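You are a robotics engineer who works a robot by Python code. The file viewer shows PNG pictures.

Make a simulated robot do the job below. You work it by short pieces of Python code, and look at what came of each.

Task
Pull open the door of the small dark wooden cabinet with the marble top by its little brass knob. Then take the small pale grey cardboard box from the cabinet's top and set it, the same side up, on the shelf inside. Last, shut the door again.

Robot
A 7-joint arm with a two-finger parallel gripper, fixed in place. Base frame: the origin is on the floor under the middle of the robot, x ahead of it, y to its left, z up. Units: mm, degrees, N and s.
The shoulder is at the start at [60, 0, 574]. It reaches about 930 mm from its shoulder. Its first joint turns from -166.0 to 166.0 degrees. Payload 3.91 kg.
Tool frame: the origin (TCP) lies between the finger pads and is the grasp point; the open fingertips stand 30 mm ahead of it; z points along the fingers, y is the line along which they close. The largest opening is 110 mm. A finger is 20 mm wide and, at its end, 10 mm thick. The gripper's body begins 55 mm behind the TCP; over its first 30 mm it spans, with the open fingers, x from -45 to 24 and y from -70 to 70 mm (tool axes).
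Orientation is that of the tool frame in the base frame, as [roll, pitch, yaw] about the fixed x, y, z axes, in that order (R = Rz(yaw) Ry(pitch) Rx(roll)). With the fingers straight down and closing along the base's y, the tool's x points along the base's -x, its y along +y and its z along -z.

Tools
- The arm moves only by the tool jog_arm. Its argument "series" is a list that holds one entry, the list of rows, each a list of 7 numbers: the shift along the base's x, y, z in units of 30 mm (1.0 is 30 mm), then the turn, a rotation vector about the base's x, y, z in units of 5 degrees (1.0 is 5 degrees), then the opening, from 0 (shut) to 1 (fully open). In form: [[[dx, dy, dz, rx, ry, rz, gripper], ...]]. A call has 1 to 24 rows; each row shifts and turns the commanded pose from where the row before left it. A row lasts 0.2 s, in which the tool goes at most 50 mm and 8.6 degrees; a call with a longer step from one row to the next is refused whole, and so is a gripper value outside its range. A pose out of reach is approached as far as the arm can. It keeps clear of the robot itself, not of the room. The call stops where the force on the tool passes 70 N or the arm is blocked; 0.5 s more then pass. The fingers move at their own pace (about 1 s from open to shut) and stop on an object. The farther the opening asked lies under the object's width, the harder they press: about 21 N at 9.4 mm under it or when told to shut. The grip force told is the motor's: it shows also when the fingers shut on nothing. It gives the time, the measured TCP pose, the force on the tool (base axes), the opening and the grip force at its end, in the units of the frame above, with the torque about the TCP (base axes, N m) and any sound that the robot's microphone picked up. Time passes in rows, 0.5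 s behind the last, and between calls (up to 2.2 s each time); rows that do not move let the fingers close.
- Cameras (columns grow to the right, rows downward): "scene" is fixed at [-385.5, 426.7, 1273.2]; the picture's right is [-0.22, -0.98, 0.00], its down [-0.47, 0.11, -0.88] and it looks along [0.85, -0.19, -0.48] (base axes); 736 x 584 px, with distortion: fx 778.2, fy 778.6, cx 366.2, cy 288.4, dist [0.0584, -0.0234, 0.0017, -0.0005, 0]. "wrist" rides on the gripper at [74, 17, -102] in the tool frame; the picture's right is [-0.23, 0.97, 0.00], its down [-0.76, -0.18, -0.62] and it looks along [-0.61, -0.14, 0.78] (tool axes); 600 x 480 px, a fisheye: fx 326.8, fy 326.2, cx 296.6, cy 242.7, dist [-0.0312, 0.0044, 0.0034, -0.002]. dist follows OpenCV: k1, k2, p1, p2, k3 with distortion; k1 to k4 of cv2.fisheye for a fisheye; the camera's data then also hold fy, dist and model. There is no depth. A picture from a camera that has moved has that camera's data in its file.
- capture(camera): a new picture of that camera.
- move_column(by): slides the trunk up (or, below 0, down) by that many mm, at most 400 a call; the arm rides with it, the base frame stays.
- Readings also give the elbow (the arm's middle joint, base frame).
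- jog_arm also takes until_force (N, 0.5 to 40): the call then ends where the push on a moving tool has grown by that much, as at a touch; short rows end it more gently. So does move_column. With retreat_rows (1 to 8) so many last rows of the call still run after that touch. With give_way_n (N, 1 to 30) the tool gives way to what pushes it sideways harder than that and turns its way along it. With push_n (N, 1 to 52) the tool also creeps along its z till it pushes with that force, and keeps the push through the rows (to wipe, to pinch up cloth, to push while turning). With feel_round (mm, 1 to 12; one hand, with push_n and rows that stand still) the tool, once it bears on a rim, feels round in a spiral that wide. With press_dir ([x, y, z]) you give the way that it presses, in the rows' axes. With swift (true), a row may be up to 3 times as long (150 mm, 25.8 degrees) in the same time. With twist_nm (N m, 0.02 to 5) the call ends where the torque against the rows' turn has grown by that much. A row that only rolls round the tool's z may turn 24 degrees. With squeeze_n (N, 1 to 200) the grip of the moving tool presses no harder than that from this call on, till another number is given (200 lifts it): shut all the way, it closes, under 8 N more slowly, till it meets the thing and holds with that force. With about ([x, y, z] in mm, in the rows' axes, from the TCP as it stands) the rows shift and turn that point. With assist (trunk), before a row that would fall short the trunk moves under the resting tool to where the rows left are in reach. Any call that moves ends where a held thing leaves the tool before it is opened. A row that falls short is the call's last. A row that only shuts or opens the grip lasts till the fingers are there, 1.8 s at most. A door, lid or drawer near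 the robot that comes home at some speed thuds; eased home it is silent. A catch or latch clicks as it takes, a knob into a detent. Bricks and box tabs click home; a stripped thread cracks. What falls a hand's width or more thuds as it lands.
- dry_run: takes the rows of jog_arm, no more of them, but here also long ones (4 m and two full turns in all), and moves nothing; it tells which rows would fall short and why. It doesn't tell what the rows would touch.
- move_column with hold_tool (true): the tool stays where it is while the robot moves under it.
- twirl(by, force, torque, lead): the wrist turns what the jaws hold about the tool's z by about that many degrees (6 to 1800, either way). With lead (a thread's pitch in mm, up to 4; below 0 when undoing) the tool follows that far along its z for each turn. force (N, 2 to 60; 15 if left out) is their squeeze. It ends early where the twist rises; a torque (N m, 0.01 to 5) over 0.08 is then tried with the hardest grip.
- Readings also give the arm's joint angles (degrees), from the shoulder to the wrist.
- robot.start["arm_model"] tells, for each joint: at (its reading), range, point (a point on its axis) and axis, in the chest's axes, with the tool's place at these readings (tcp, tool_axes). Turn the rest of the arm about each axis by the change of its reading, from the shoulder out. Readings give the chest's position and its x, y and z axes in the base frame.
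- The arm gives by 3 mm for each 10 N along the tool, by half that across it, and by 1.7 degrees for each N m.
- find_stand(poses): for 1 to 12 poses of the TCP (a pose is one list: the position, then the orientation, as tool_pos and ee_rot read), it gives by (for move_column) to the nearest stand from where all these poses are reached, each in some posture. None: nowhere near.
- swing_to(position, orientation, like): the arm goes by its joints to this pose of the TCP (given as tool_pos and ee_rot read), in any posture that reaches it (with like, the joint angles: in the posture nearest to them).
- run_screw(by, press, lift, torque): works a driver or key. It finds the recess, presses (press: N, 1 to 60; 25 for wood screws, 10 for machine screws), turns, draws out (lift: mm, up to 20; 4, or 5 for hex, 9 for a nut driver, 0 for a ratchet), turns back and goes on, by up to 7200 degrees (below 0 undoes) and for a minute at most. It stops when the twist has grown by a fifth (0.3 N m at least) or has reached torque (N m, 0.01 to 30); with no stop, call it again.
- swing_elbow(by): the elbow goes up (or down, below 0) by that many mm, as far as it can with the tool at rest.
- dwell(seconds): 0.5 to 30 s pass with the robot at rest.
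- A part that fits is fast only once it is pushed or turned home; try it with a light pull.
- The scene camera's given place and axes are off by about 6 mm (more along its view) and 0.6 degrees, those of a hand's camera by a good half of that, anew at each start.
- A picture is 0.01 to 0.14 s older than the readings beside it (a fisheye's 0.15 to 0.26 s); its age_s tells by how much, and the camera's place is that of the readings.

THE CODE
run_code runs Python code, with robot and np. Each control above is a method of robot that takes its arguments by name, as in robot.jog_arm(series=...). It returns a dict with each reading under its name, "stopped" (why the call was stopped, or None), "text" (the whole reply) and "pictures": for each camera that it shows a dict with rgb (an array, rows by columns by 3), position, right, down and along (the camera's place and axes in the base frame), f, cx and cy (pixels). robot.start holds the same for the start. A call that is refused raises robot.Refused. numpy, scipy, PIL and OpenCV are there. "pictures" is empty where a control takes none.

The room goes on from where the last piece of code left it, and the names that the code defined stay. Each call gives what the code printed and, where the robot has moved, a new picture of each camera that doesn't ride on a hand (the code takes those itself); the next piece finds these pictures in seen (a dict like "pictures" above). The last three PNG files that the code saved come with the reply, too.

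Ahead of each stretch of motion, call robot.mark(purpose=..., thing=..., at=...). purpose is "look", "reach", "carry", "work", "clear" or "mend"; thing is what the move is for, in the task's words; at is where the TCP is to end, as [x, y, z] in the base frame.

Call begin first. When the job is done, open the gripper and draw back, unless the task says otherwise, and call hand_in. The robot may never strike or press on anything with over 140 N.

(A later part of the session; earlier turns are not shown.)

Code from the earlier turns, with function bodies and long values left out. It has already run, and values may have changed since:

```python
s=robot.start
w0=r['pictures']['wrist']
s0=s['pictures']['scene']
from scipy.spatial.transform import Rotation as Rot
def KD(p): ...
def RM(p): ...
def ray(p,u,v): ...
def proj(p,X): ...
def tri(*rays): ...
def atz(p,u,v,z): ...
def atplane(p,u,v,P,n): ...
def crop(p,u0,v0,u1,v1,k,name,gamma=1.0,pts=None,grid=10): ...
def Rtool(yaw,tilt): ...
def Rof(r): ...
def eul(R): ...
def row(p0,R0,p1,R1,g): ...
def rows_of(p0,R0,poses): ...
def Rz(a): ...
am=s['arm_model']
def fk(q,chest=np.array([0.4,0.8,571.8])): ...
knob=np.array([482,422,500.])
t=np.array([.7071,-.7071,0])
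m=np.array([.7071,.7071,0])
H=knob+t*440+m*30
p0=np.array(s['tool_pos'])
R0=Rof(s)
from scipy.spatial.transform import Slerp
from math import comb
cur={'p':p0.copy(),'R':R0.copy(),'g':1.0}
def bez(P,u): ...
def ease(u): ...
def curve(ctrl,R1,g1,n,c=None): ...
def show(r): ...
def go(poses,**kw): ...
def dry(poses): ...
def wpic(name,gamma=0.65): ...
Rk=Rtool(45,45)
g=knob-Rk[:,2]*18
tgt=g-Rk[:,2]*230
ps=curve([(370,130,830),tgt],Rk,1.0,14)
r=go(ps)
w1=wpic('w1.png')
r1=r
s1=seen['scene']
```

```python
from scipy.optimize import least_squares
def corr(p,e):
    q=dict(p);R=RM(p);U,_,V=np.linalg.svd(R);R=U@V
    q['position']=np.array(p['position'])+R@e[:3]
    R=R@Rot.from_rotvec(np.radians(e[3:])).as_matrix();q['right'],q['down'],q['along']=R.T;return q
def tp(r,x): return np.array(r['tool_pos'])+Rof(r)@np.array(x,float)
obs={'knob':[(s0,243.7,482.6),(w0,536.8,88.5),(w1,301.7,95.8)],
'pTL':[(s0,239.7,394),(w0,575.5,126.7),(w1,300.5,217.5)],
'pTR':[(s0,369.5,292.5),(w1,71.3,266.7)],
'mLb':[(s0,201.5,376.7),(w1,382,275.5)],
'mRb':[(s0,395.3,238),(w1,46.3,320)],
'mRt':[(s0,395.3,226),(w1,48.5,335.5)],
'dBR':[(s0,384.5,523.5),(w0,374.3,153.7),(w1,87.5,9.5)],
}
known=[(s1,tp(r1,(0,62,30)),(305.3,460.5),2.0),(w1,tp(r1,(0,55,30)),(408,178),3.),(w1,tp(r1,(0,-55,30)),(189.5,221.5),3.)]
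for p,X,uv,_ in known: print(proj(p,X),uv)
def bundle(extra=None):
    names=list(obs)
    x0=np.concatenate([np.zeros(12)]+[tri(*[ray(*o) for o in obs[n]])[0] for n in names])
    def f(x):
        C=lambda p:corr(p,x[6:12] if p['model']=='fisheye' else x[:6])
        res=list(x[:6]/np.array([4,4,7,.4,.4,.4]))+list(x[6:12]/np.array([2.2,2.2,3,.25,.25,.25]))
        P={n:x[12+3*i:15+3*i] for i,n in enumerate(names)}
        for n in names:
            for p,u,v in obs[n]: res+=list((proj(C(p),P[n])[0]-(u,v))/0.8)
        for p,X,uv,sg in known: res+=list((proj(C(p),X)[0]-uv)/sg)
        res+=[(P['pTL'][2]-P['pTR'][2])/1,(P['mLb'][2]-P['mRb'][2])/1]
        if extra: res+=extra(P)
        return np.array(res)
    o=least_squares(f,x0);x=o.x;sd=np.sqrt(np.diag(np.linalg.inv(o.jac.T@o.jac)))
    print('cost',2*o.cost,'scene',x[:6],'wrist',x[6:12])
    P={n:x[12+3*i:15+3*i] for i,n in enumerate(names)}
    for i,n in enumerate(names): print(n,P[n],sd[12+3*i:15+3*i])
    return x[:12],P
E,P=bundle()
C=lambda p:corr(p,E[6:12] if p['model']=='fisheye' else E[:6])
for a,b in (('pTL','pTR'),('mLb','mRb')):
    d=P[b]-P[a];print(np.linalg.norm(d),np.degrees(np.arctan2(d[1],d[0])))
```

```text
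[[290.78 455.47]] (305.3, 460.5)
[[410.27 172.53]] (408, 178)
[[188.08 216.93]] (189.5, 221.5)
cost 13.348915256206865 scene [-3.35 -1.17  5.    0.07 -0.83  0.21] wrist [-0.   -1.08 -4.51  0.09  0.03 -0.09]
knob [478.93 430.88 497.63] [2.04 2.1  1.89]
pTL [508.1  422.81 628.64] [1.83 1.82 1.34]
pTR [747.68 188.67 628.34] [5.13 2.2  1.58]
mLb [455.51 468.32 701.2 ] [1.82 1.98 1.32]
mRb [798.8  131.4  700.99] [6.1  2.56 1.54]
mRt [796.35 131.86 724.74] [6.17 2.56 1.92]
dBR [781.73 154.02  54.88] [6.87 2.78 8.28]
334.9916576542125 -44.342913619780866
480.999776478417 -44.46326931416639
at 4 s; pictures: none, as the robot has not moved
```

```python
knob=P['knob'].copy();yaw=45.6
Rk=Rtool(yaw,45);g=knob-Rk[:,2]*18
tgt=g-Rk[:,2]*55
ps=curve([tgt],Rk,0.45,8)
dry(ps)
robot.mark(purpose='reach',thing='little brass knob',at=[float(x) for x in g])
r2=go(ps)
w2=wpic('w2.png')
print(proj(C(w2),knob))
```

```text
max step 29.315936265498518 0.09785156249999886 every row is in reach
clock: 6.1
tool_pos: [444.2, 392.2, 548.9]
ee_rot: [179.8, 44.7, -134.7]
ft_force: [0.2, 0.1, -0.7]
moment: [0.01, -0.01, -0.04]
width: 49.1
grasp_force: 0.1
joint angles: [-48.1, 16.0, -2.9, 121.2, -22.0, -2.3, 22.6]
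elbow: [152.0, 103.2, 920.9]
joints allow a turn about the tool's z of: [260.0, -260.0]
trunk travel left (down, up): [-129.0, 61.0]
chest position: [1.2, 1.4, 573.2]
chest axes: [[1.0, 0.0, -0.0012], [0.0, 1.0, -0.0027], [0.0012, 0.0027, 1.0]]
[[299.14 160.7 ]]
at 6 s; pictures: scene, w2.png
```

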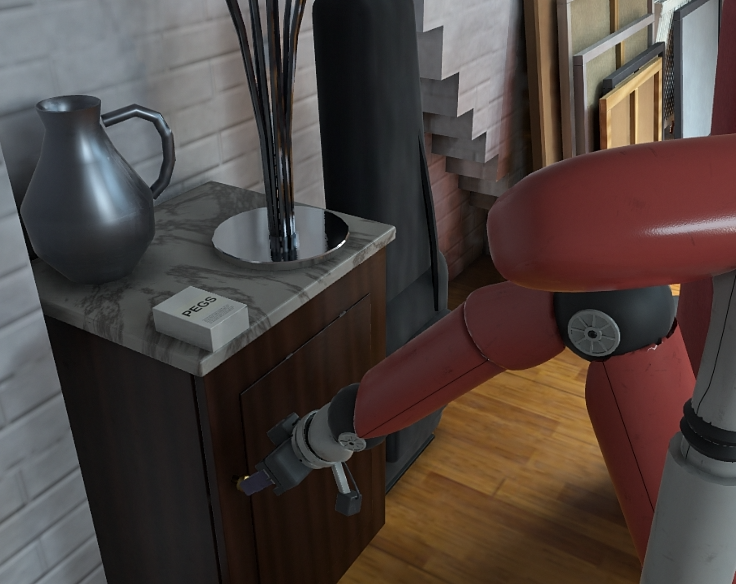

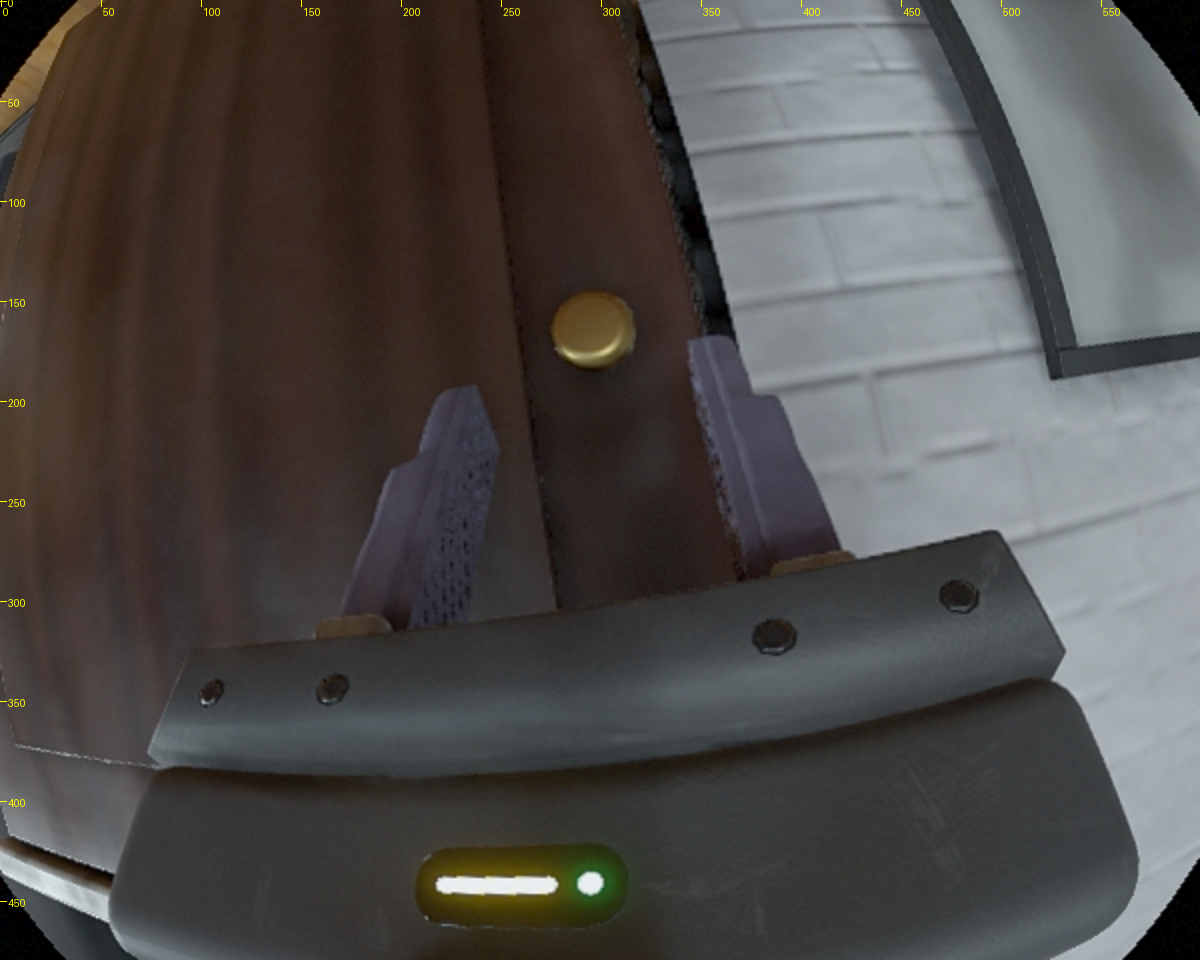

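```python
s2=seen['scene']
obs['knob'].append((w2,296.3,164.3));obs['pTR'].append((w2,8,372))
known.append((w2,tp(r2,(0,-24.5,30)),(243.5,208.5),3.))
known.append((w2,tp(r2,(0,24.5,30)),(346,187),3.))
known.append((s2,tp(r2,(0,31.5,30)),(243.5,490),2.))
E,P=bundle()
crop(w2,200,130,400,250,6,'a.png',0.6,pts=proj(C(w2),[P['knob']]+[tp(r2,(a,b,30)) for a in(-10,10) for b in (-24.5,24.5)]))
crop(s2,220,420,340,520,9,'b.png',0.6,pts=proj(C(s2),[P['knob']]+[tp(r2,(a,31.5,30)) for a in(-10,10)]))
k=P['knob'];print('knob in tool',Rof(r2).T@(k-np.array(r2['tool_pos'])))
t=Rz(yaw-90)@[1,0,0];m=Rz(yaw)@[1,0,0]
a=atplane(C(w2),275.5,166,k,m);b=atplane(C(w2),317.3,162,k,m);print('diam',np.linalg.norm(a-b))
for n in P: print(n,(P[n]-k)@t,(P[n]-k)@m,P[n][2])
for q in [(368,270.5),(55,314)]:
    X=atplane(C(w1),*q,k+m*22,m);print((X-k)@t,X[2])
X=atplane(C(s0),233,478.5,k,t);print('stem foot',(X-k)@m,X)
```

```text
cost 27.99311657913209 scene [-4.38 -0.35 14.02  0.04 -0.72  0.27] wrist [ 0.34 -1.4  -4.3   0.05 -0.04 -0.18]
knob [477.66 427.81 500.31] [1.69 1.52 1.13]
pTL [506.21 420.69 629.52] [1.62 1.42 1.13]
pTR [739.76 187.92 629.78] [3.23 1.8  1.22]
mLb [453.73 465.76 701.22] [1.63 1.57 1.12]
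mRb [792.6  131.83 701.22] [5.51 2.27 1.35]
mRt [789.64 132.4  724.98] [5.58 2.28 1.72]
dBR [781.42 152.73  55.89] [6.52 2.33 7.95]
knob in tool [-0.54  1.02 68.9 ]
diam 24.710133668679102
knob 0.0 0.0 500.30925398773934
pTL 25.381223717593382 14.890054567040773 629.5191960795153
pTR 355.10236034272486 11.98244987398358 629.7779071442181
mLb -43.65390604856012 10.375105666564082 701.2214027805504
mRb 432.09855788523896 8.885148879440562 701.2174176434874
mRt 429.5849577963561 7.221098171315727 724.9810982791797
dBR 409.49422450206464 15.99282586015537 55.89440136436697
-31.995719934512117 693.5917059971954
421.2317086732941 693.086072703719
stem foot 20.481008616437663 [491.99 442.44 496.63]
at 6 s; pictures: a.png, b.png
```

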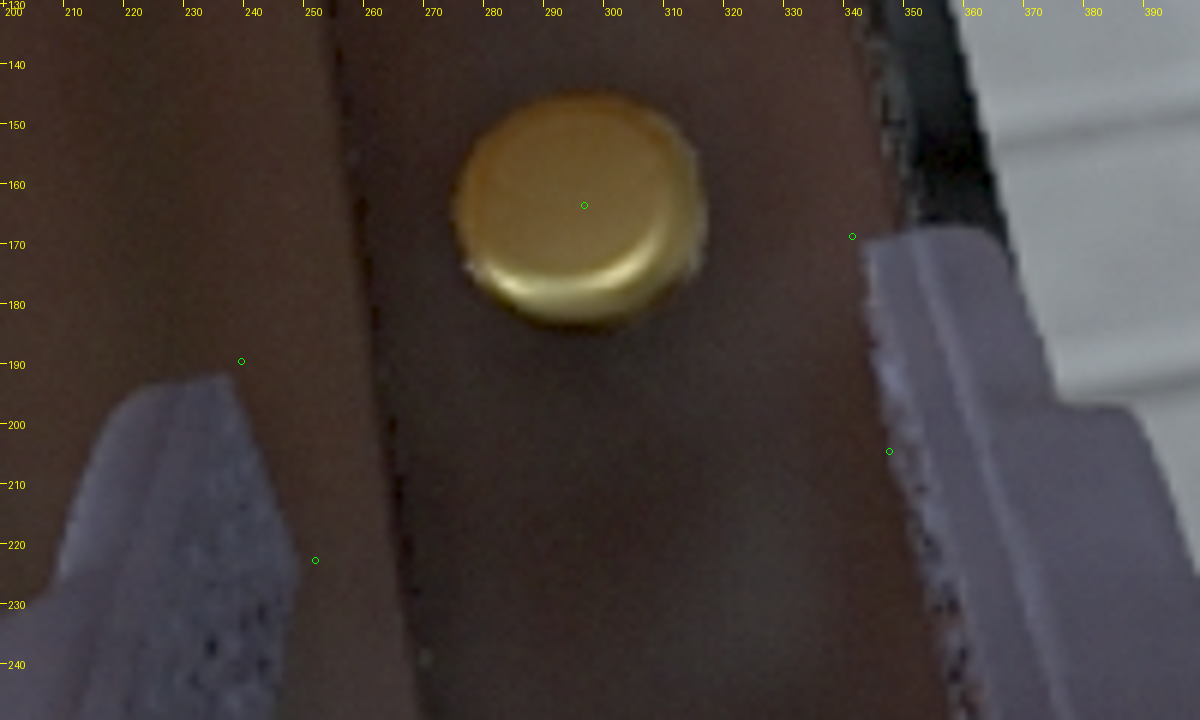

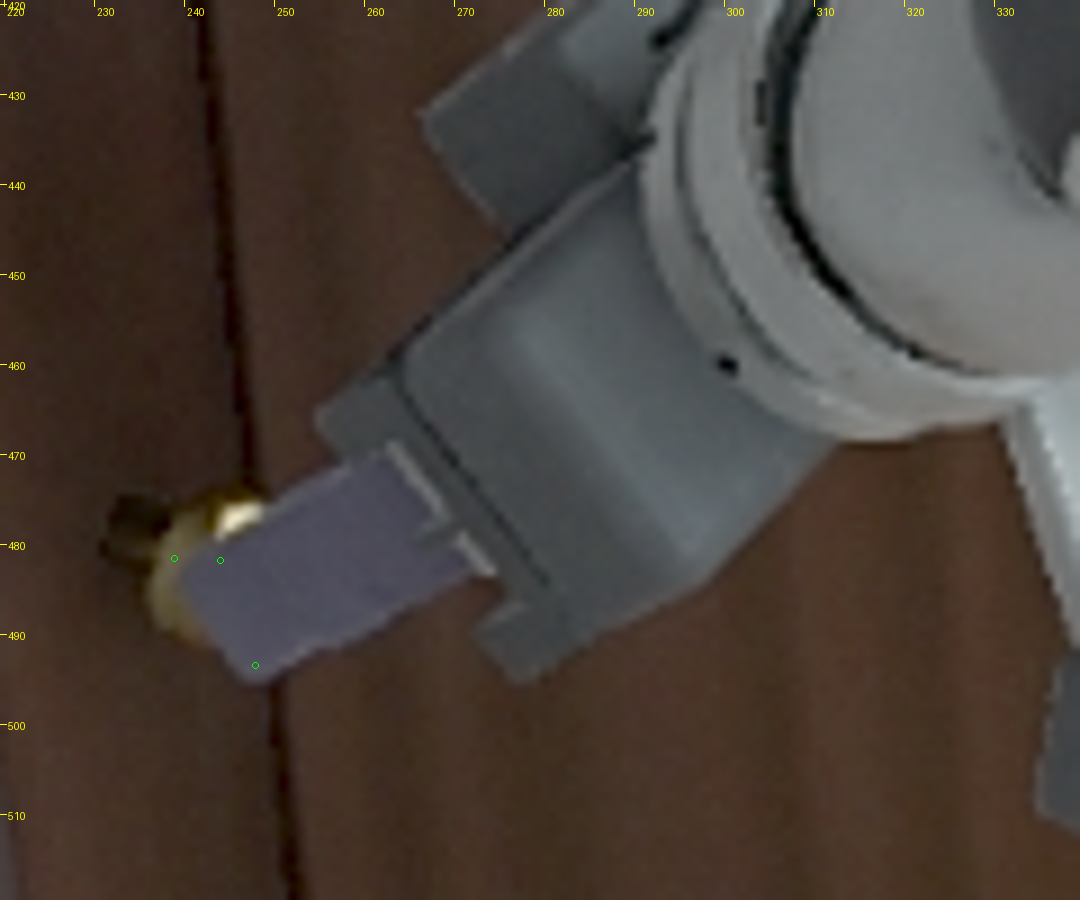

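```python
knob=P['knob'].copy();yaw=45.4
t=Rz(yaw-90)@[1,0,0];m=Rz(yaw)@[1,0,0]
Rk=Rtool(yaw,45);g=knob-Rk[:,2]*19.5
robot.mark(purpose='reach',thing='little brass knob',at=[float(x) for x in g])
r=go(curve([g],Rk,0.32,4),until_force=6)
if not r['stopped']:
    r3=go([(g,Rk,0.0)])
w3=wpic('w3.png')
print(proj(C(w3),knob))
```

```text
clock: 8.6
tool_pos: [467.9, 417.1, 513.2]
ee_rot: [179.8, 44.7, -134.7]
ft_force: [0.3, -0.2, 0.1]
moment: [0.0, 0.0, -0.02]
width: 35.3
grasp_force: 0.0
joint angles: [-49.8, 23.9, -5.2, 116.2, -20.8, -5.3, 22.1]
elbow: [183.1, 138.4, 903.0]
joints allow a turn about the tool's z of: [310.0, -310.0]
trunk travel left (down, up): [-129.0, 61.0]
chest position: [1.3, 1.6, 573.2]
chest axes: [[1.0, 0.0, -0.0015], [0.0, 1.0, -0.0031], [0.0015, 0.0031, 1.0]]
clock: 9.2
tool_pos: [466.4, 417.7, 512.7]
ee_rot: [179.8, 44.6, -134.6]
ft_force: [-3.3, 2.3, 0.1]
mean force: [-1.22, 0.71, 0.24]
moment: [0.03, 0.03, 0.04]
width: 23.6
grasp_force: 20.5
joint angles: [-49.8, 23.9, -5.1, 116.2, -20.9, -5.3, 22.1]
elbow: [183.1, 138.4, 903.0]
joints allow a turn about the tool's z of: [310.0, -310.0]
trunk travel left (down, up): [-129.0, 61.0]
chest position: [1.2, 1.7, 573.2]
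chest axes: [[1.0, 0.0004, -0.0013], [-0.0004, 1.0, -0.0033], [0.0013, 0.0033, 1.0]]
[[295.35 211.04]]
at 9 s; pictures: scene, w3.png
```

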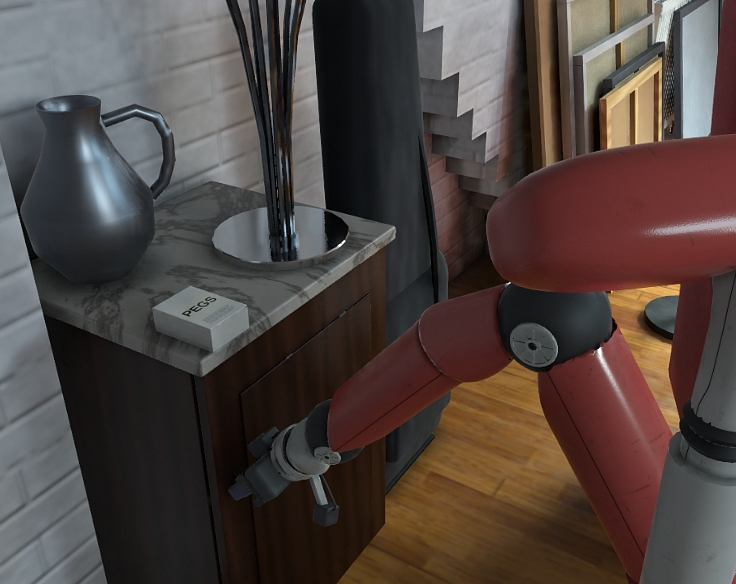

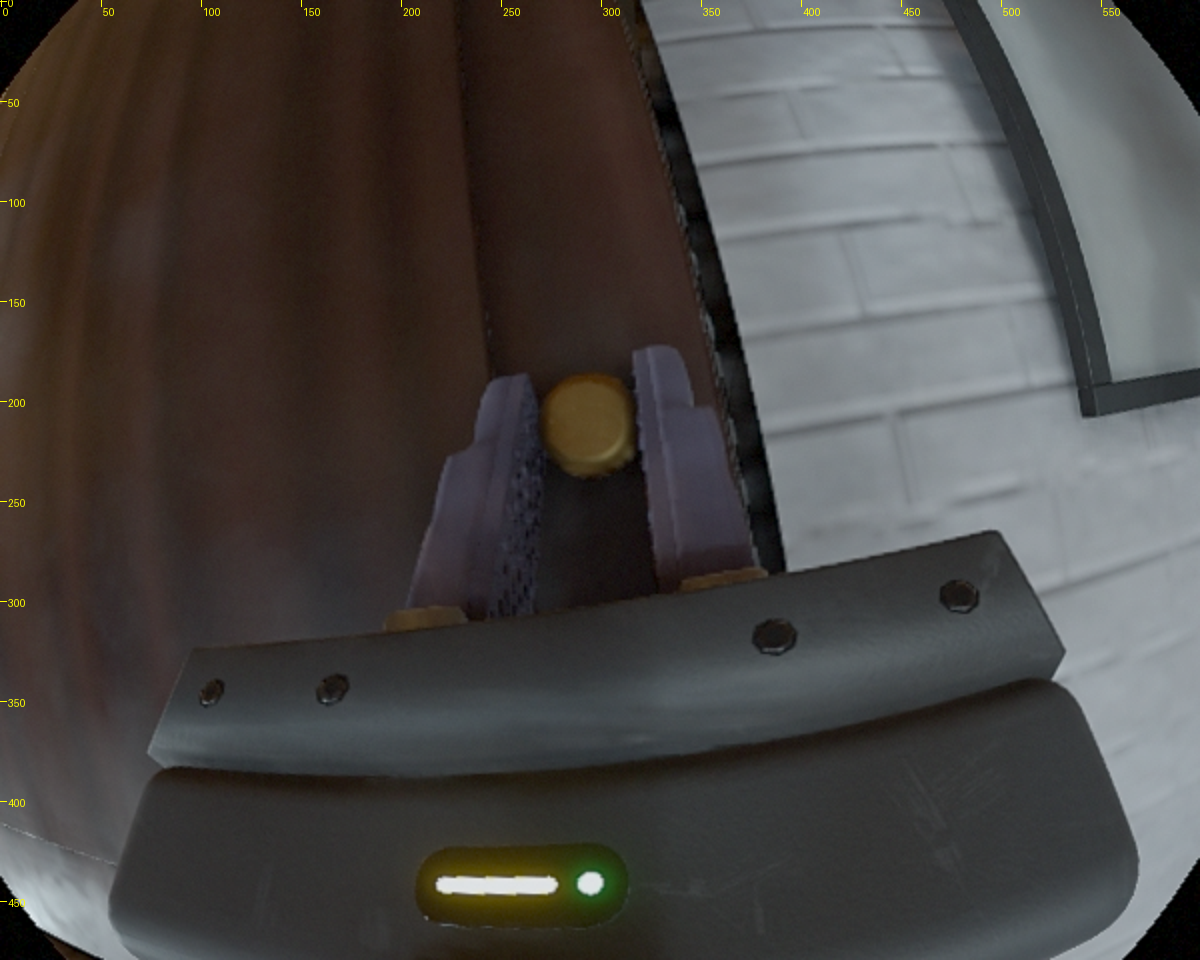

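```python
H=knob+t*412+m*27
gA=cur['p']-t*0.8;RA=cur['R'].copy()
def arc(p,R,angs,g=0.0): return [(H+Rz(a)@(p-H),Rz(a)@R,g) for a in angs]
dry(arc(gA,RA,np.linspace(4,84,21)))
angs=[0.3,0.9,1.8,3,4.6,6.5,8.7,11,13.5,16,18.5,21,23.3,25]
ps=arc(gA,RA,angs)
robot.mark(purpose='work',thing='cabinet door, by its little brass knob',at=[float(x) for x in arc(gA,RA,[78])[0][0]])
r4=go(ps,give_way_n=5)
print('planned',ps[-1][0],eul(ps[-1][1]))
w4=wpic('w4.png')
```

```text
max step 28.953338319321183 4.000000000000014 every row is in reach
clock: 12.4
tool_pos: [383.4, 258.2, 513.4]
ee_rot: [179.8, 44.9, -110.2]
ft_force: [-5.0, 2.4, -0.2]
moment: [0.0, 0.04, 0.27]
width: 23.6
grasp_force: 20.7
joint angles: [-0.1, 9.3, 25.1, 141.3, -82.9, -27.2, 44.3]
elbow: [155.1, 16.8, 940.5]
joints allow a turn about the tool's z of: [130.0, -210.0]
trunk travel left (down, up): [-129.0, 61.0]
chest position: [1.0, 0.9, 573.2]
chest axes: [[1.0, 0.0, -0.0008], [0.0, 1.0, -0.0019], [0.0008, 0.0019, 1.0]]
planned [387.41 257.79 514.1 ] [-180.    45.  -109.6]
at 12 s; pictures: scene, w4.png
```

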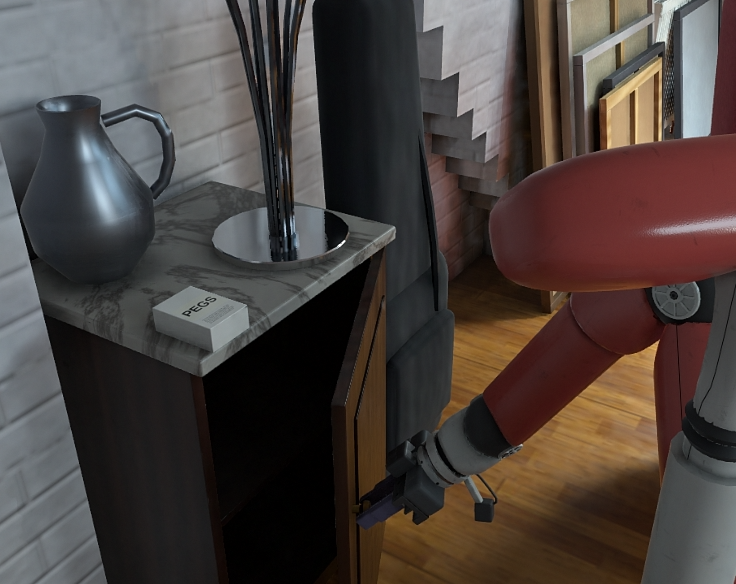

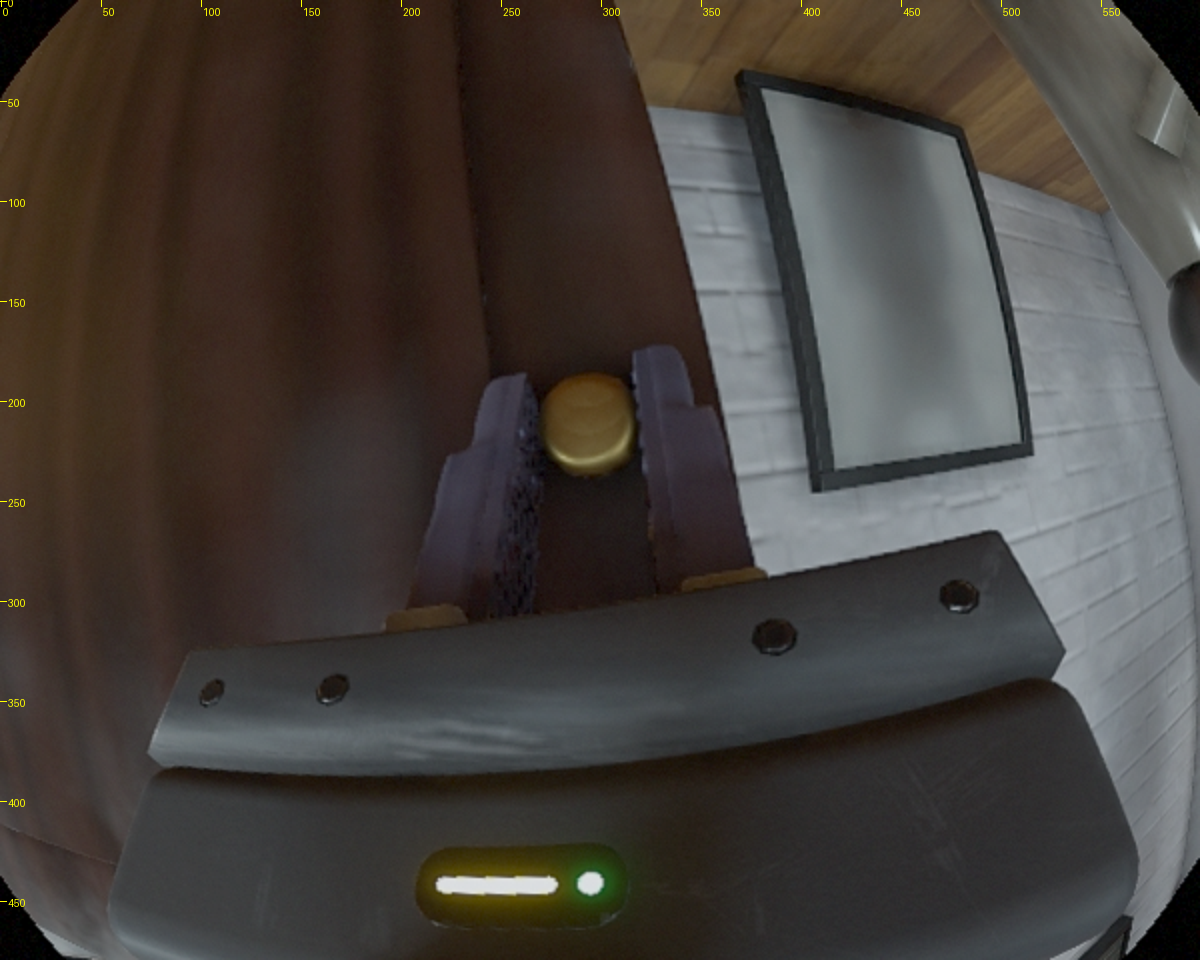

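```python
s4=seen['scene']
ko=Rof(r3).T@(knob-np.array(r3['tool_pos']))
k0=tp(r3,ko);k4=tp(r4,ko)
for tt in (402,412,420):
    o=least_squares(lambda x:[np.linalg.norm(knob+t*tt+m*x[0]-k0)-np.linalg.norm(knob+t*tt+m*x[0]-k4)],[20]);print(tt,o.x)
    if tt==412: H=knob+t*tt+m*o.x[0]
def dang(k):
    a=(k-H);b=(k0-H);return (np.degrees(np.arctan2(a[1],a[0])-np.arctan2(b[1],b[0]))+180)%360-180
a4=dang(k4);print(H,a4)
lo,hi=np.array(am['range']).T
def ik(p,R,q0):
    def f(q):
        a,B,_=fk(q);return np.concatenate([a-p,np.degrees(Rot.from_matrix(B@R.T).as_rotvec())*3,(q-q0)*0.02])
    return least_squares(f,np.clip(q0,lo+.1,hi-.1),bounds=(lo,hi)).x
def door_dist(X,a):
    L=Rz(-a)@(X-H)+H-knob;c=np.array([L@t,L@m,X[2]])
    return np.linalg.norm(c-np.clip(c,[-33,15,55],[416,38,695]))
def arm_clear(q,a):
    _,_,pts=fk(q);out=[]
    for i,j in ((2,3),(3,4),(4,5)):
        out.append(min(door_dist(pts[i]+(pts[j]-pts[i])*u,a) for u in np.linspace(0,1,15)))
    return np.array(out)
q=np.array(r4['joint angles'])
gA=np.array([466.6,417.7,513.6])
for a in range(30,91,6):
    p,R,_=arc(gA,RA,[a])[0];q=ik(p,R,q);print(a,p,q,fk(q)[2][3],fk(q)[2][5],arm_clear(q,a))
dry(arc(gA,RA,np.linspace(28,88,21)))
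crop(s4,180,280,400,584,4,'a.png',0.35,grid=20)
```

```text
402 [15.66]
412 [18.36]
420 [20.51]
[783.91 151.59 500.31] 25.056078056628508
30 [376.06 223.4  513.6 ] [  4.07   7.97  21.63 142.57 -94.66 -34.36  45.4 ] [146.98   7.67 938.05] [339.52  83.09 658.53] [369.3  303.79 174.95]
36 [370.78 180.37 513.6 ] [   9.08    7.75   17.15  142.58 -106.65  -42.62   44.05] [146.45  -2.71 938.24] [349.12  37.01 658.53] [335.54 284.2  174.95]
42 [370.04 137.03 513.6 ] [  13.7     9.06   12.93  140.53 -117.63  -50.21   41.55] [154.12 -14.5  936.05] [363.48  -7.81 658.53] [303.63 263.74 174.95]
48 [373.83  93.85 513.6 ] [  17.66   11.62    9.35  136.6  -127.41  -57.18   38.62] [168.05 -28.26 931.32] [382.45 -50.88 658.53] [276.06 243.07 170.77]
54 [382.11  51.3  513.6 ] [  20.83   15.12    6.6   131.06 -135.87  -63.7    35.58] [186.18 -43.72 923.76] [405.81 -91.74 658.52] [254.07 222.43 161.83]
60 [394.8    9.85 513.6 ] [  23.27   19.28    4.67  124.19 -143.09  -69.95   32.59] [206.95 -60.22 913.06] [ 433.32 -129.93  658.52] [238.25 201.79 150.89]
66 [411.74 -30.05 513.6 ] [  25.06   23.95    3.44  116.18 -149.26  -76.09   29.7 ] [229.38 -77.08 898.93] [ 464.67 -165.03  658.52] [224.61 180.97 138.04]
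72 [432.77 -67.95 513.6 ] [  26.29   29.06    2.77  107.08 -154.62  -82.28   26.88] [252.96 -93.68 881.  ] [ 499.51 -196.67  658.52] [212.57 159.72 123.22]
78 [ 457.64 -103.45  513.6 ] [  27.03   34.63    2.52   96.87 -159.37  -88.68   24.11] [ 277.5  -109.43  858.68] [ 537.47 -224.49  658.52] [200.71 137.73 106.26]
84 [ 486.09 -136.16  513.6 ] [  27.28   40.77    2.55   85.32 -163.66  -95.52   21.29] [ 303.04 -123.76  830.95] [ 578.13 -248.19  658.52] [184.54 114.64  86.82]
90 [ 517.8  -165.71  513.6 ] [  22.81   47.83   -4.71   71.84 -164.   -103.99   14.94] [ 337.43 -120.29  795.55] [ 621.05 -267.51  658.51] [159.65  83.51  58.71]
max step 21.68089581659591 3.4630398753649727 every row is in reach
at 12 s; pictures: scene, a.png
```

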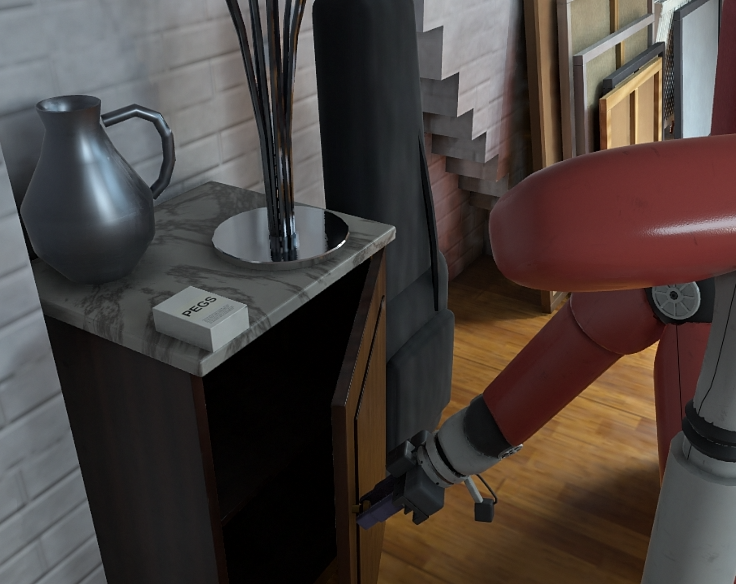

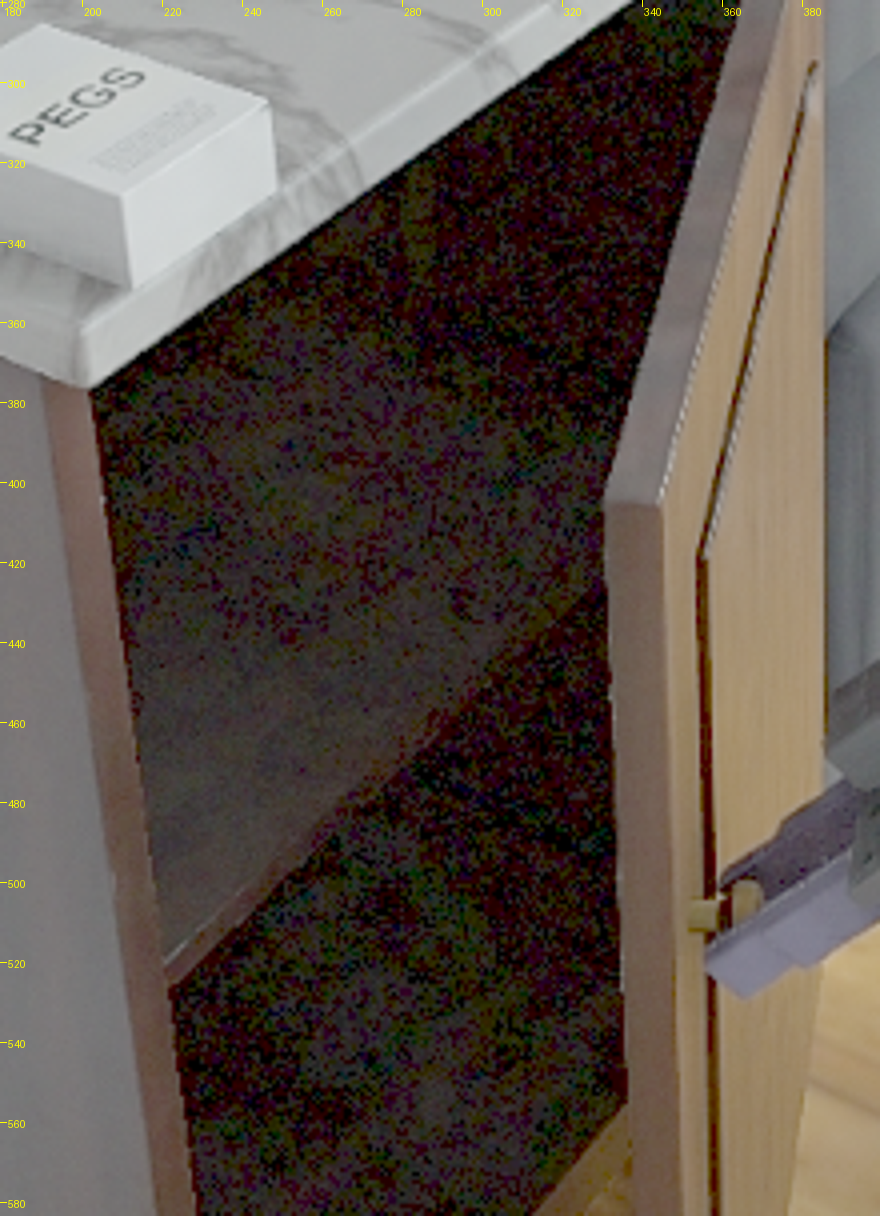

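```python
n=19
angs=[50*ease(i/n) for i in range(1,n+1)]
ps=arc(cur['p'],cur['R'],angs)
robot.mark(purpose='work',thing='cabinet door, by its little brass knob',at=[float(x) for x in ps[-1][0]])
r5=go(ps,give_way_n=5)
print('planned',ps[-1][0],eul(ps[-1][1]))
w5=wpic('w5.png')
k5=tp(r5,ko);print(dang(k5),np.linalg.norm(k5-H),np.linalg.norm(k0-H),arm_clear(r5['joint angles'],dang(k5)))
```

```text
clock: 16.7
tool_pos: [445.1, -88.3, 513.9]
ee_rot: [179.8, 44.9, -61.3]
ft_force: [5.3, 4.3, -0.6]
moment: [-0.05, -0.01, -0.01]
width: 23.6
grasp_force: 21.1
joint angles: [26.0, 31.3, 0.7, 102.9, -155.8, -85.1, 25.1]
elbow: [260.9, -99.9, 871.5]
joints allow a turn about the tool's z of: [180.0, -200.0]
trunk travel left (down, up): [-129.0, 61.0]
chest position: [0.7, -0.2, 572.7]
chest axes: [[1.0, 0.0002, -0.0031], [-0.0002, 1.0, -0.0002], [0.0031, 0.0002, 1.0]]
planned [444.8  -86.69 513.4 ] [179.8  44.9 -60.2]
75.27174307091718 412.7490135843862 412.40878609299 [209.13 150.07 114.33]
at 17 s; pictures: scene, w5.png
```

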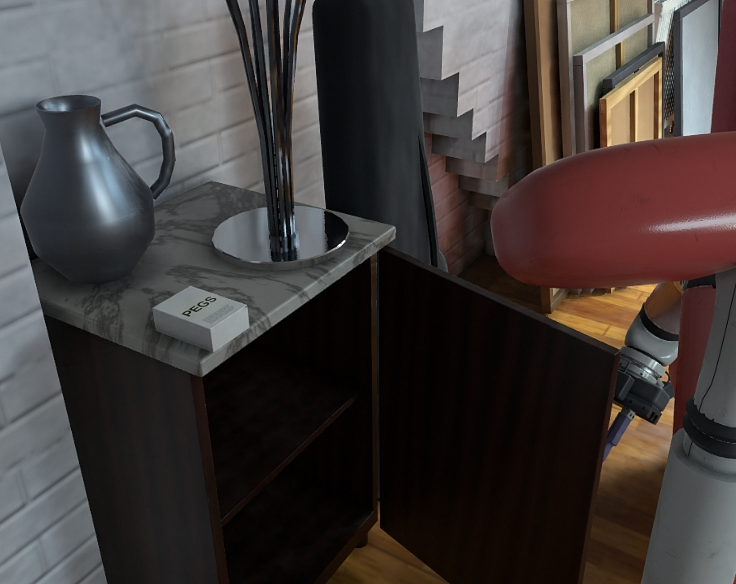

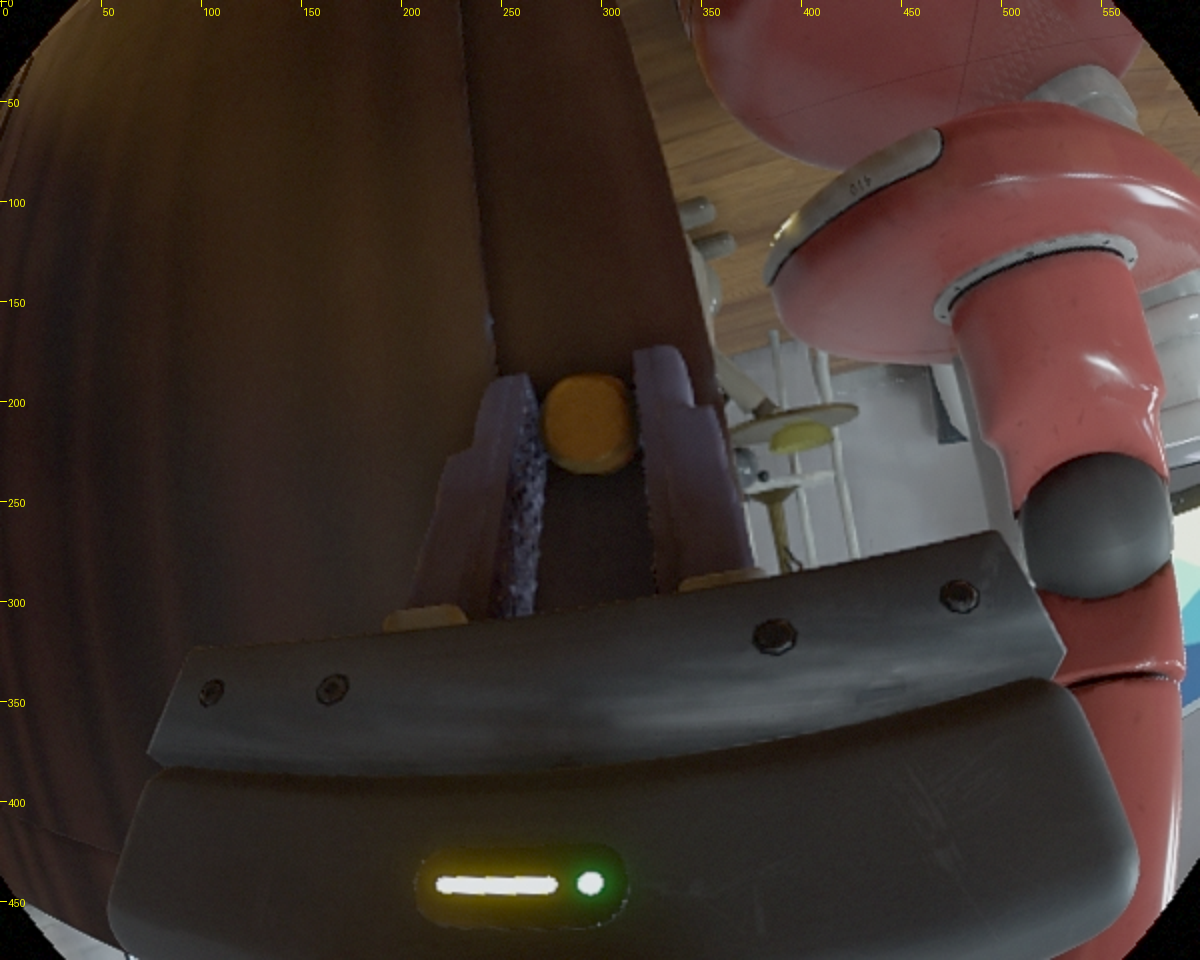

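```python
def avg(cam,n=8):
    L=[robot.capture(camera=cam)['pictures'][cam] for _ in range(n)]
    p=dict(L[-1]);p['rgb']=np.mean([x['rgb'].astype(float) for x in L],0);return p
s5=avg('scene',6)
crop(s5,180,230,420,584,4,'a.png',0.4,grid=20)
def cab(X): return np.array([(X-knob)@t,(X-knob)@m,X[2]])
def uncab(a,b,z):
    X=knob+t*a+m*b;X[2]=z;return X
cs=C(s0)
for z in (721,724):
    print(z,'marble',[cab(atz(cs,*q,z)) for q in [(200,362),(395,226),(211,181)]])
    print(' box bottom',[cab(atz(cs,*q,z)) for q in [(155.5,330),(212.5,352),(248.7,327.5)]])
    print(' box top',[cab(atz(cs,*q,z+35)) for q in [(152,307.5),(210,328.5),(247,304.7),(190,285.2)]])
print('lamp',[cab(atz(cs,*q,735)) for q in [(212,240),(349,231),(280,262)]])
print('jug',cab(atz(cs,95,284,724)))
```

```text
721 marble [array([-39.92,  12.98, 721.  ]), array([437.  ,  13.53, 721.  ]), array([434.16, 425.92, 721.  ])]
 box bottom [array([-14.61, 115.48, 721.  ]), array([-15.06,  15.01, 721.  ]), array([ 54.28,  14.  , 721.  ])]
 box top [array([-15.06, 114.55, 756.  ]), array([-14.87,  14.48, 756.  ]), array([ 54.72,  13.53, 756.  ]), array([ 55.43, 115.02, 756.  ])]
724 marble [array([-43.03,   9.63, 724.  ]), array([431.27,  10.18, 724.  ]), array([428.45, 420.3 , 724.  ])]
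 box bottom [array([-17.86, 111.56, 724.  ]), array([-18.3 ,  11.65, 724.  ]), array([ 50.65,  10.64, 724.  ])]
 box top [array([-18.53, 110.38, 759.  ]), array([-18.34,  10.89, 759.  ]), array([ 50.84,   9.94, 759.  ]), array([ 51.54, 110.84, 759.  ])]
lamp [array([212.39, 220.41, 735.  ]), array([354.45,  52.13, 735.  ]), array([207.26,  79.59, 735.  ])]
jug [ 27.81 280.52 724.  ]
at 17 s; pictures: a.png
```

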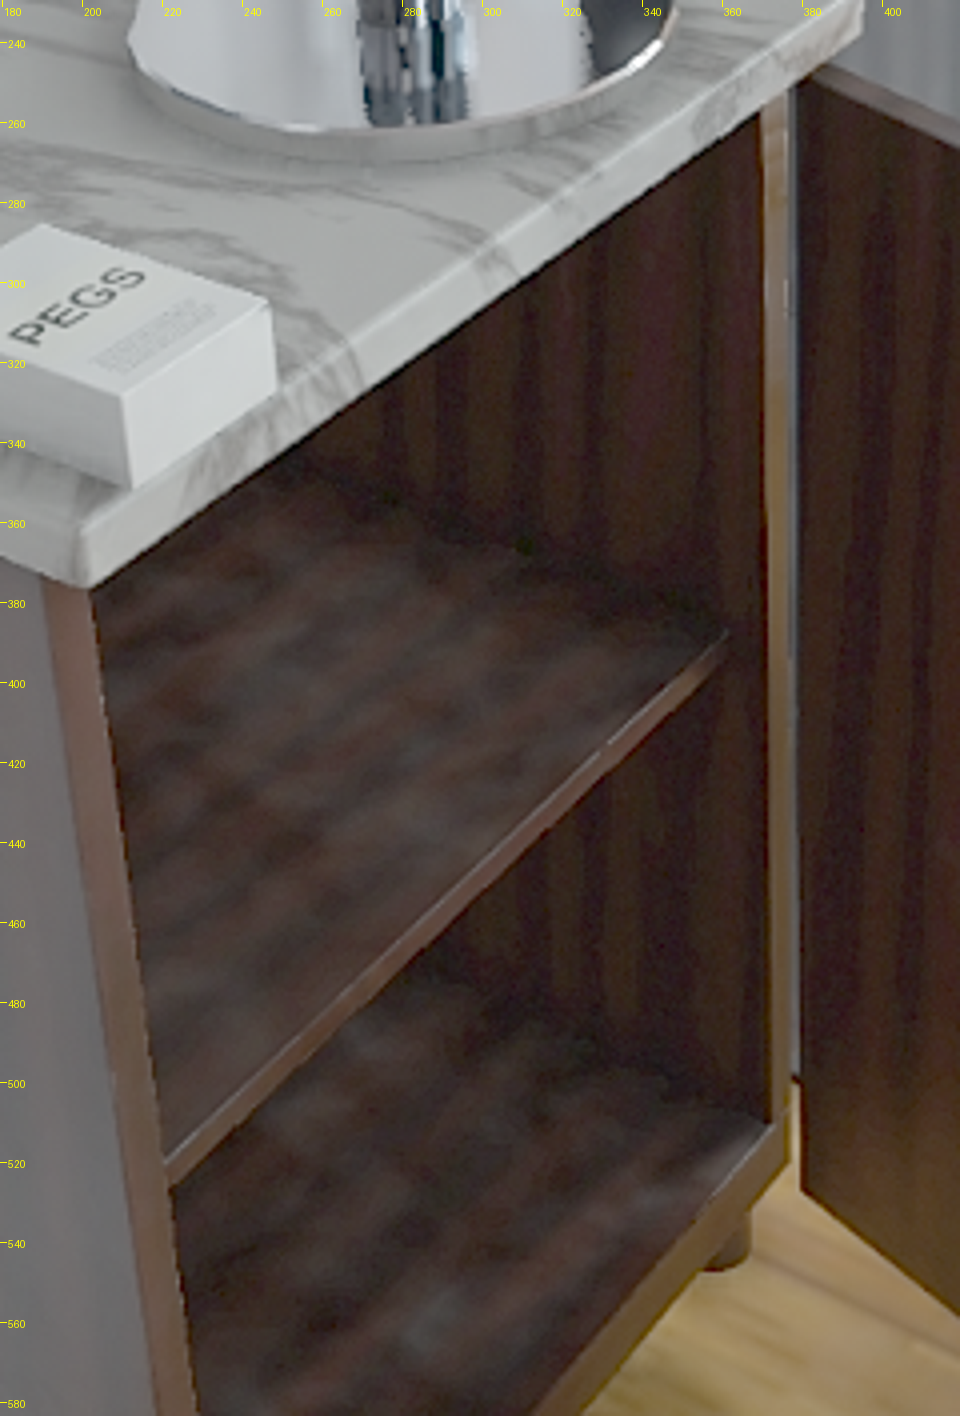

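```python
print('inner right wall front',cab(atplane(cs,370.5,390,uncab(0,38,0),m)),'outer',cab(atplane(cs,377,390,uncab(0,38,0),m)))
print('left wall',cab(atplane(cs,220,519,uncab(0,38,0),m)),cab(atplane(cs,210,519,uncab(0,38,0),m)))
sh=cab(atplane(cs,361,387.5,uncab(398,0,0),t));print('shelf corner',sh,cab(atz(cs,221,519,sh[2])))
def boxpts(a,b,n=4):
    return np.array(np.meshgrid(*[np.linspace(a[i],b[i],n) for i in range(3)])).reshape(3,-1).T
def handpts(gw):
    h=gw*55
    return np.vstack([boxpts((-10,h,-55),(10,h+12,30)),boxpts((-10,-h-12,-55),(10,-h,30)),boxpts((-55,-72,-110),(30,72,-55),5),boxpts((-45,-45,-200),(45,45,-110)),boxpts((55,-3,-135),(105,37,-88))])
def cab_dist(X):
    c=cab(X);B=[([-44,8,700],[433,425,725]),([-32,37,55],[-12,420,701]),([397,37,55],[417,420,701]),([-32,sh[1],sh[2]-18],[417,420,sh[2]])]
    return min(np.linalg.norm(c-np.clip(c,a,b)) for a,b in B)
def check(ps,q,a,every=1):
    q=np.array(q,float)
    for i,(p,R,gw) in enumerate(ps):
        q=ik(p,R,q)
        if i%every and i!=len(ps)-1: continue
        X=handpts(gw)@R.T+p;pts=fk(q)[2]
        print(i,p.round(),q.round(),'door %.0f cab %.0f'%(min(door_dist(x,a) for x in X),min(cab_dist(x) for x in X)),'arm-door',arm_clear(q,a).round(),'arm-cab %.0f'%min(cab_dist(pts[4]+(pts[5]-pts[4])*u) for u in np.linspace(0,1,10)))
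    return q
aD=dang(k5);pD=cur['p'].copy();RD=cur['R'].copy()
Rb=Rtool(yaw,45);gb=uncab(17,50,723+34)
pre=gb-Rb[:,2]*100
c1={'p':pD-RD[:,2]*30,'R':RD}
ps0=[(pD,RD,0.33),(pD,RD,0.33),(pD-RD[:,2]*10,RD,0.33),(c1['p'],RD,0.33)]
ps1=curve([pD-RD[:,2]*120,(360,-130,800),(330,150,900),pre-Rb[:,2]*70,pre],Rb,0.95,20,c1)
check(ps0+ps1,r5['joint angles'],aD);dry(ps0+ps1)
```

```text
inner right wall front [393.2   38.   397.07] outer [416.22  38.   382.66]
left wall [-17.79  38.   425.21] [-36.47  38.   441.36]
shelf corner [398.    62.29 390.52] [  7.23  62.86 390.52]
0 [445. -88. 514.] [  26.   32.    1.  102. -156.  -85.   26.] door 1 cab 346 arm-door [207. 149. 114.] arm-cab 443
1 [445. -88. 514.] [  26.   32.    1.  102. -156.  -85.   26.] door 1 cab 346 arm-door [207. 149. 114.] arm-cab 443
2 [449. -94. 521.] [  26.   32.    1.  101. -156.  -87.   26.] door 8 cab 346 arm-door [208. 152. 121.] arm-cab 446
3 [ 455. -107.  535.] [  27.   32.    0.   98. -157.  -90.   26.] door 22 cab 346 arm-door [208. 159. 132.] arm-cab 450
4 [ 458. -113.  543.] [  27.   32.   -0.   97. -156.  -91.   27.] door 33 cab 347 arm-door [210. 164. 139.] arm-cab 457
5 [ 459. -119.  556.] [  28.   31.   -1.   96. -155.  -92.   29.] door 37 cab 349 arm-door [215. 173. 148.] arm-cab 466
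6 [ 458. -124.  574.] [  29.   29.   -1.   95. -154.  -94.   31.] door 39 cab 351 arm-door [225. 186. 159.] arm-cab 477
7 [ 453. -125.  599.] [  29.   26.   -2.   96. -152.  -95.   33.] door 38 cab 355 arm-door [238. 203. 172.] arm-cab 489
8 [ 444. -120.  630.] [  30.   22.   -3.   97. -150.  -97.   37.] door 32 cab 359 arm-door [256. 226. 185.] arm-cab 500
9 [ 432. -106.  665.] [  29.   16.   -3.   99. -148.  -98.   42.] door 29 cab 355 arm-door [278. 252. 198.] arm-cab 510
10 [419. -83. 702.] [  29.   10.   -3.  101. -145.  -99.   48.] door 8 cab 345 arm-door [301. 281. 210.] arm-cab 518
11 [406. -49. 739.] [  27.    3.   -2.  103. -142.  -99.   57.] door 16 cab 332 arm-door [323. 312. 222.] arm-cab 522
12 [396.  -5. 774.] [  25.   -4.    1.  105. -139.  -97.   67.] door 55 cab 312 arm-door [342. 343. 236.] arm-cab 519
13 [389.  47. 804.] [  23.   -9.    5.  105. -135.  -93.   79.] door 102 cab 287 arm-door [354. 372. 257.] arm-cab 509
14 [389. 104. 829.] [  21.  -13.   11.  105. -133.  -87.   91.] door 129 cab 259 arm-door [362. 395. 282.] arm-cab 492
15 [393. 162. 846.] [  19.  -15.   18.  103. -132.  -80.  103.] door 169 cab 229 arm-door [365. 410. 310.] arm-cab 468
16 [402. 219. 856.] [  18.  -14.   26.  100. -134.  -72.  114.] door 210 cab 198 arm-door [364. 418. 339.] arm-cab 441
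17 [414. 269. 860.] [  18.  -12.   35.   96. -139.  -64.  127.] door 247 cab 170 arm-door [359. 417. 365.] arm-cab 413
18 [428. 312. 859.] [  17.   -7.   44.   92. -148.  -56.  140.] door 276 cab 143 arm-door [350. 410. 385.] arm-cab 385
19 [442. 346. 854.] [  13.   -1.   49.   88. -161.  -51.  154.] door 291 cab 121 arm-door [337. 396. 388.] arm-cab 361
20 [454. 371. 848.] [ -78.    3.  -40.   86. -164.  -49.  160.] door 301 cab 104 arm-door [334. 395. 394.] arm-cab 339
21 [464. 387. 840.] [ -80.    7.  -43.   84. -164.  -47.  164.] door 305 cab 91 arm-door [335. 398. 400.] arm-cab 323
22 [471. 396. 833.] [ -81.    9.  -44.   83. -164.  -46.  166.] door 307 cab 82 arm-door [335. 401. 404.] arm-cab 311
23 [475. 401. 828.] [ -82.   10.  -46.   83. -164.  -46.  168.] door 307 cab 76 arm-door [336. 403. 407.] arm-cab 302
max step 61.811707306963484 4.853563393269975 every row is in reach
at 17 s; pictures: scene
```

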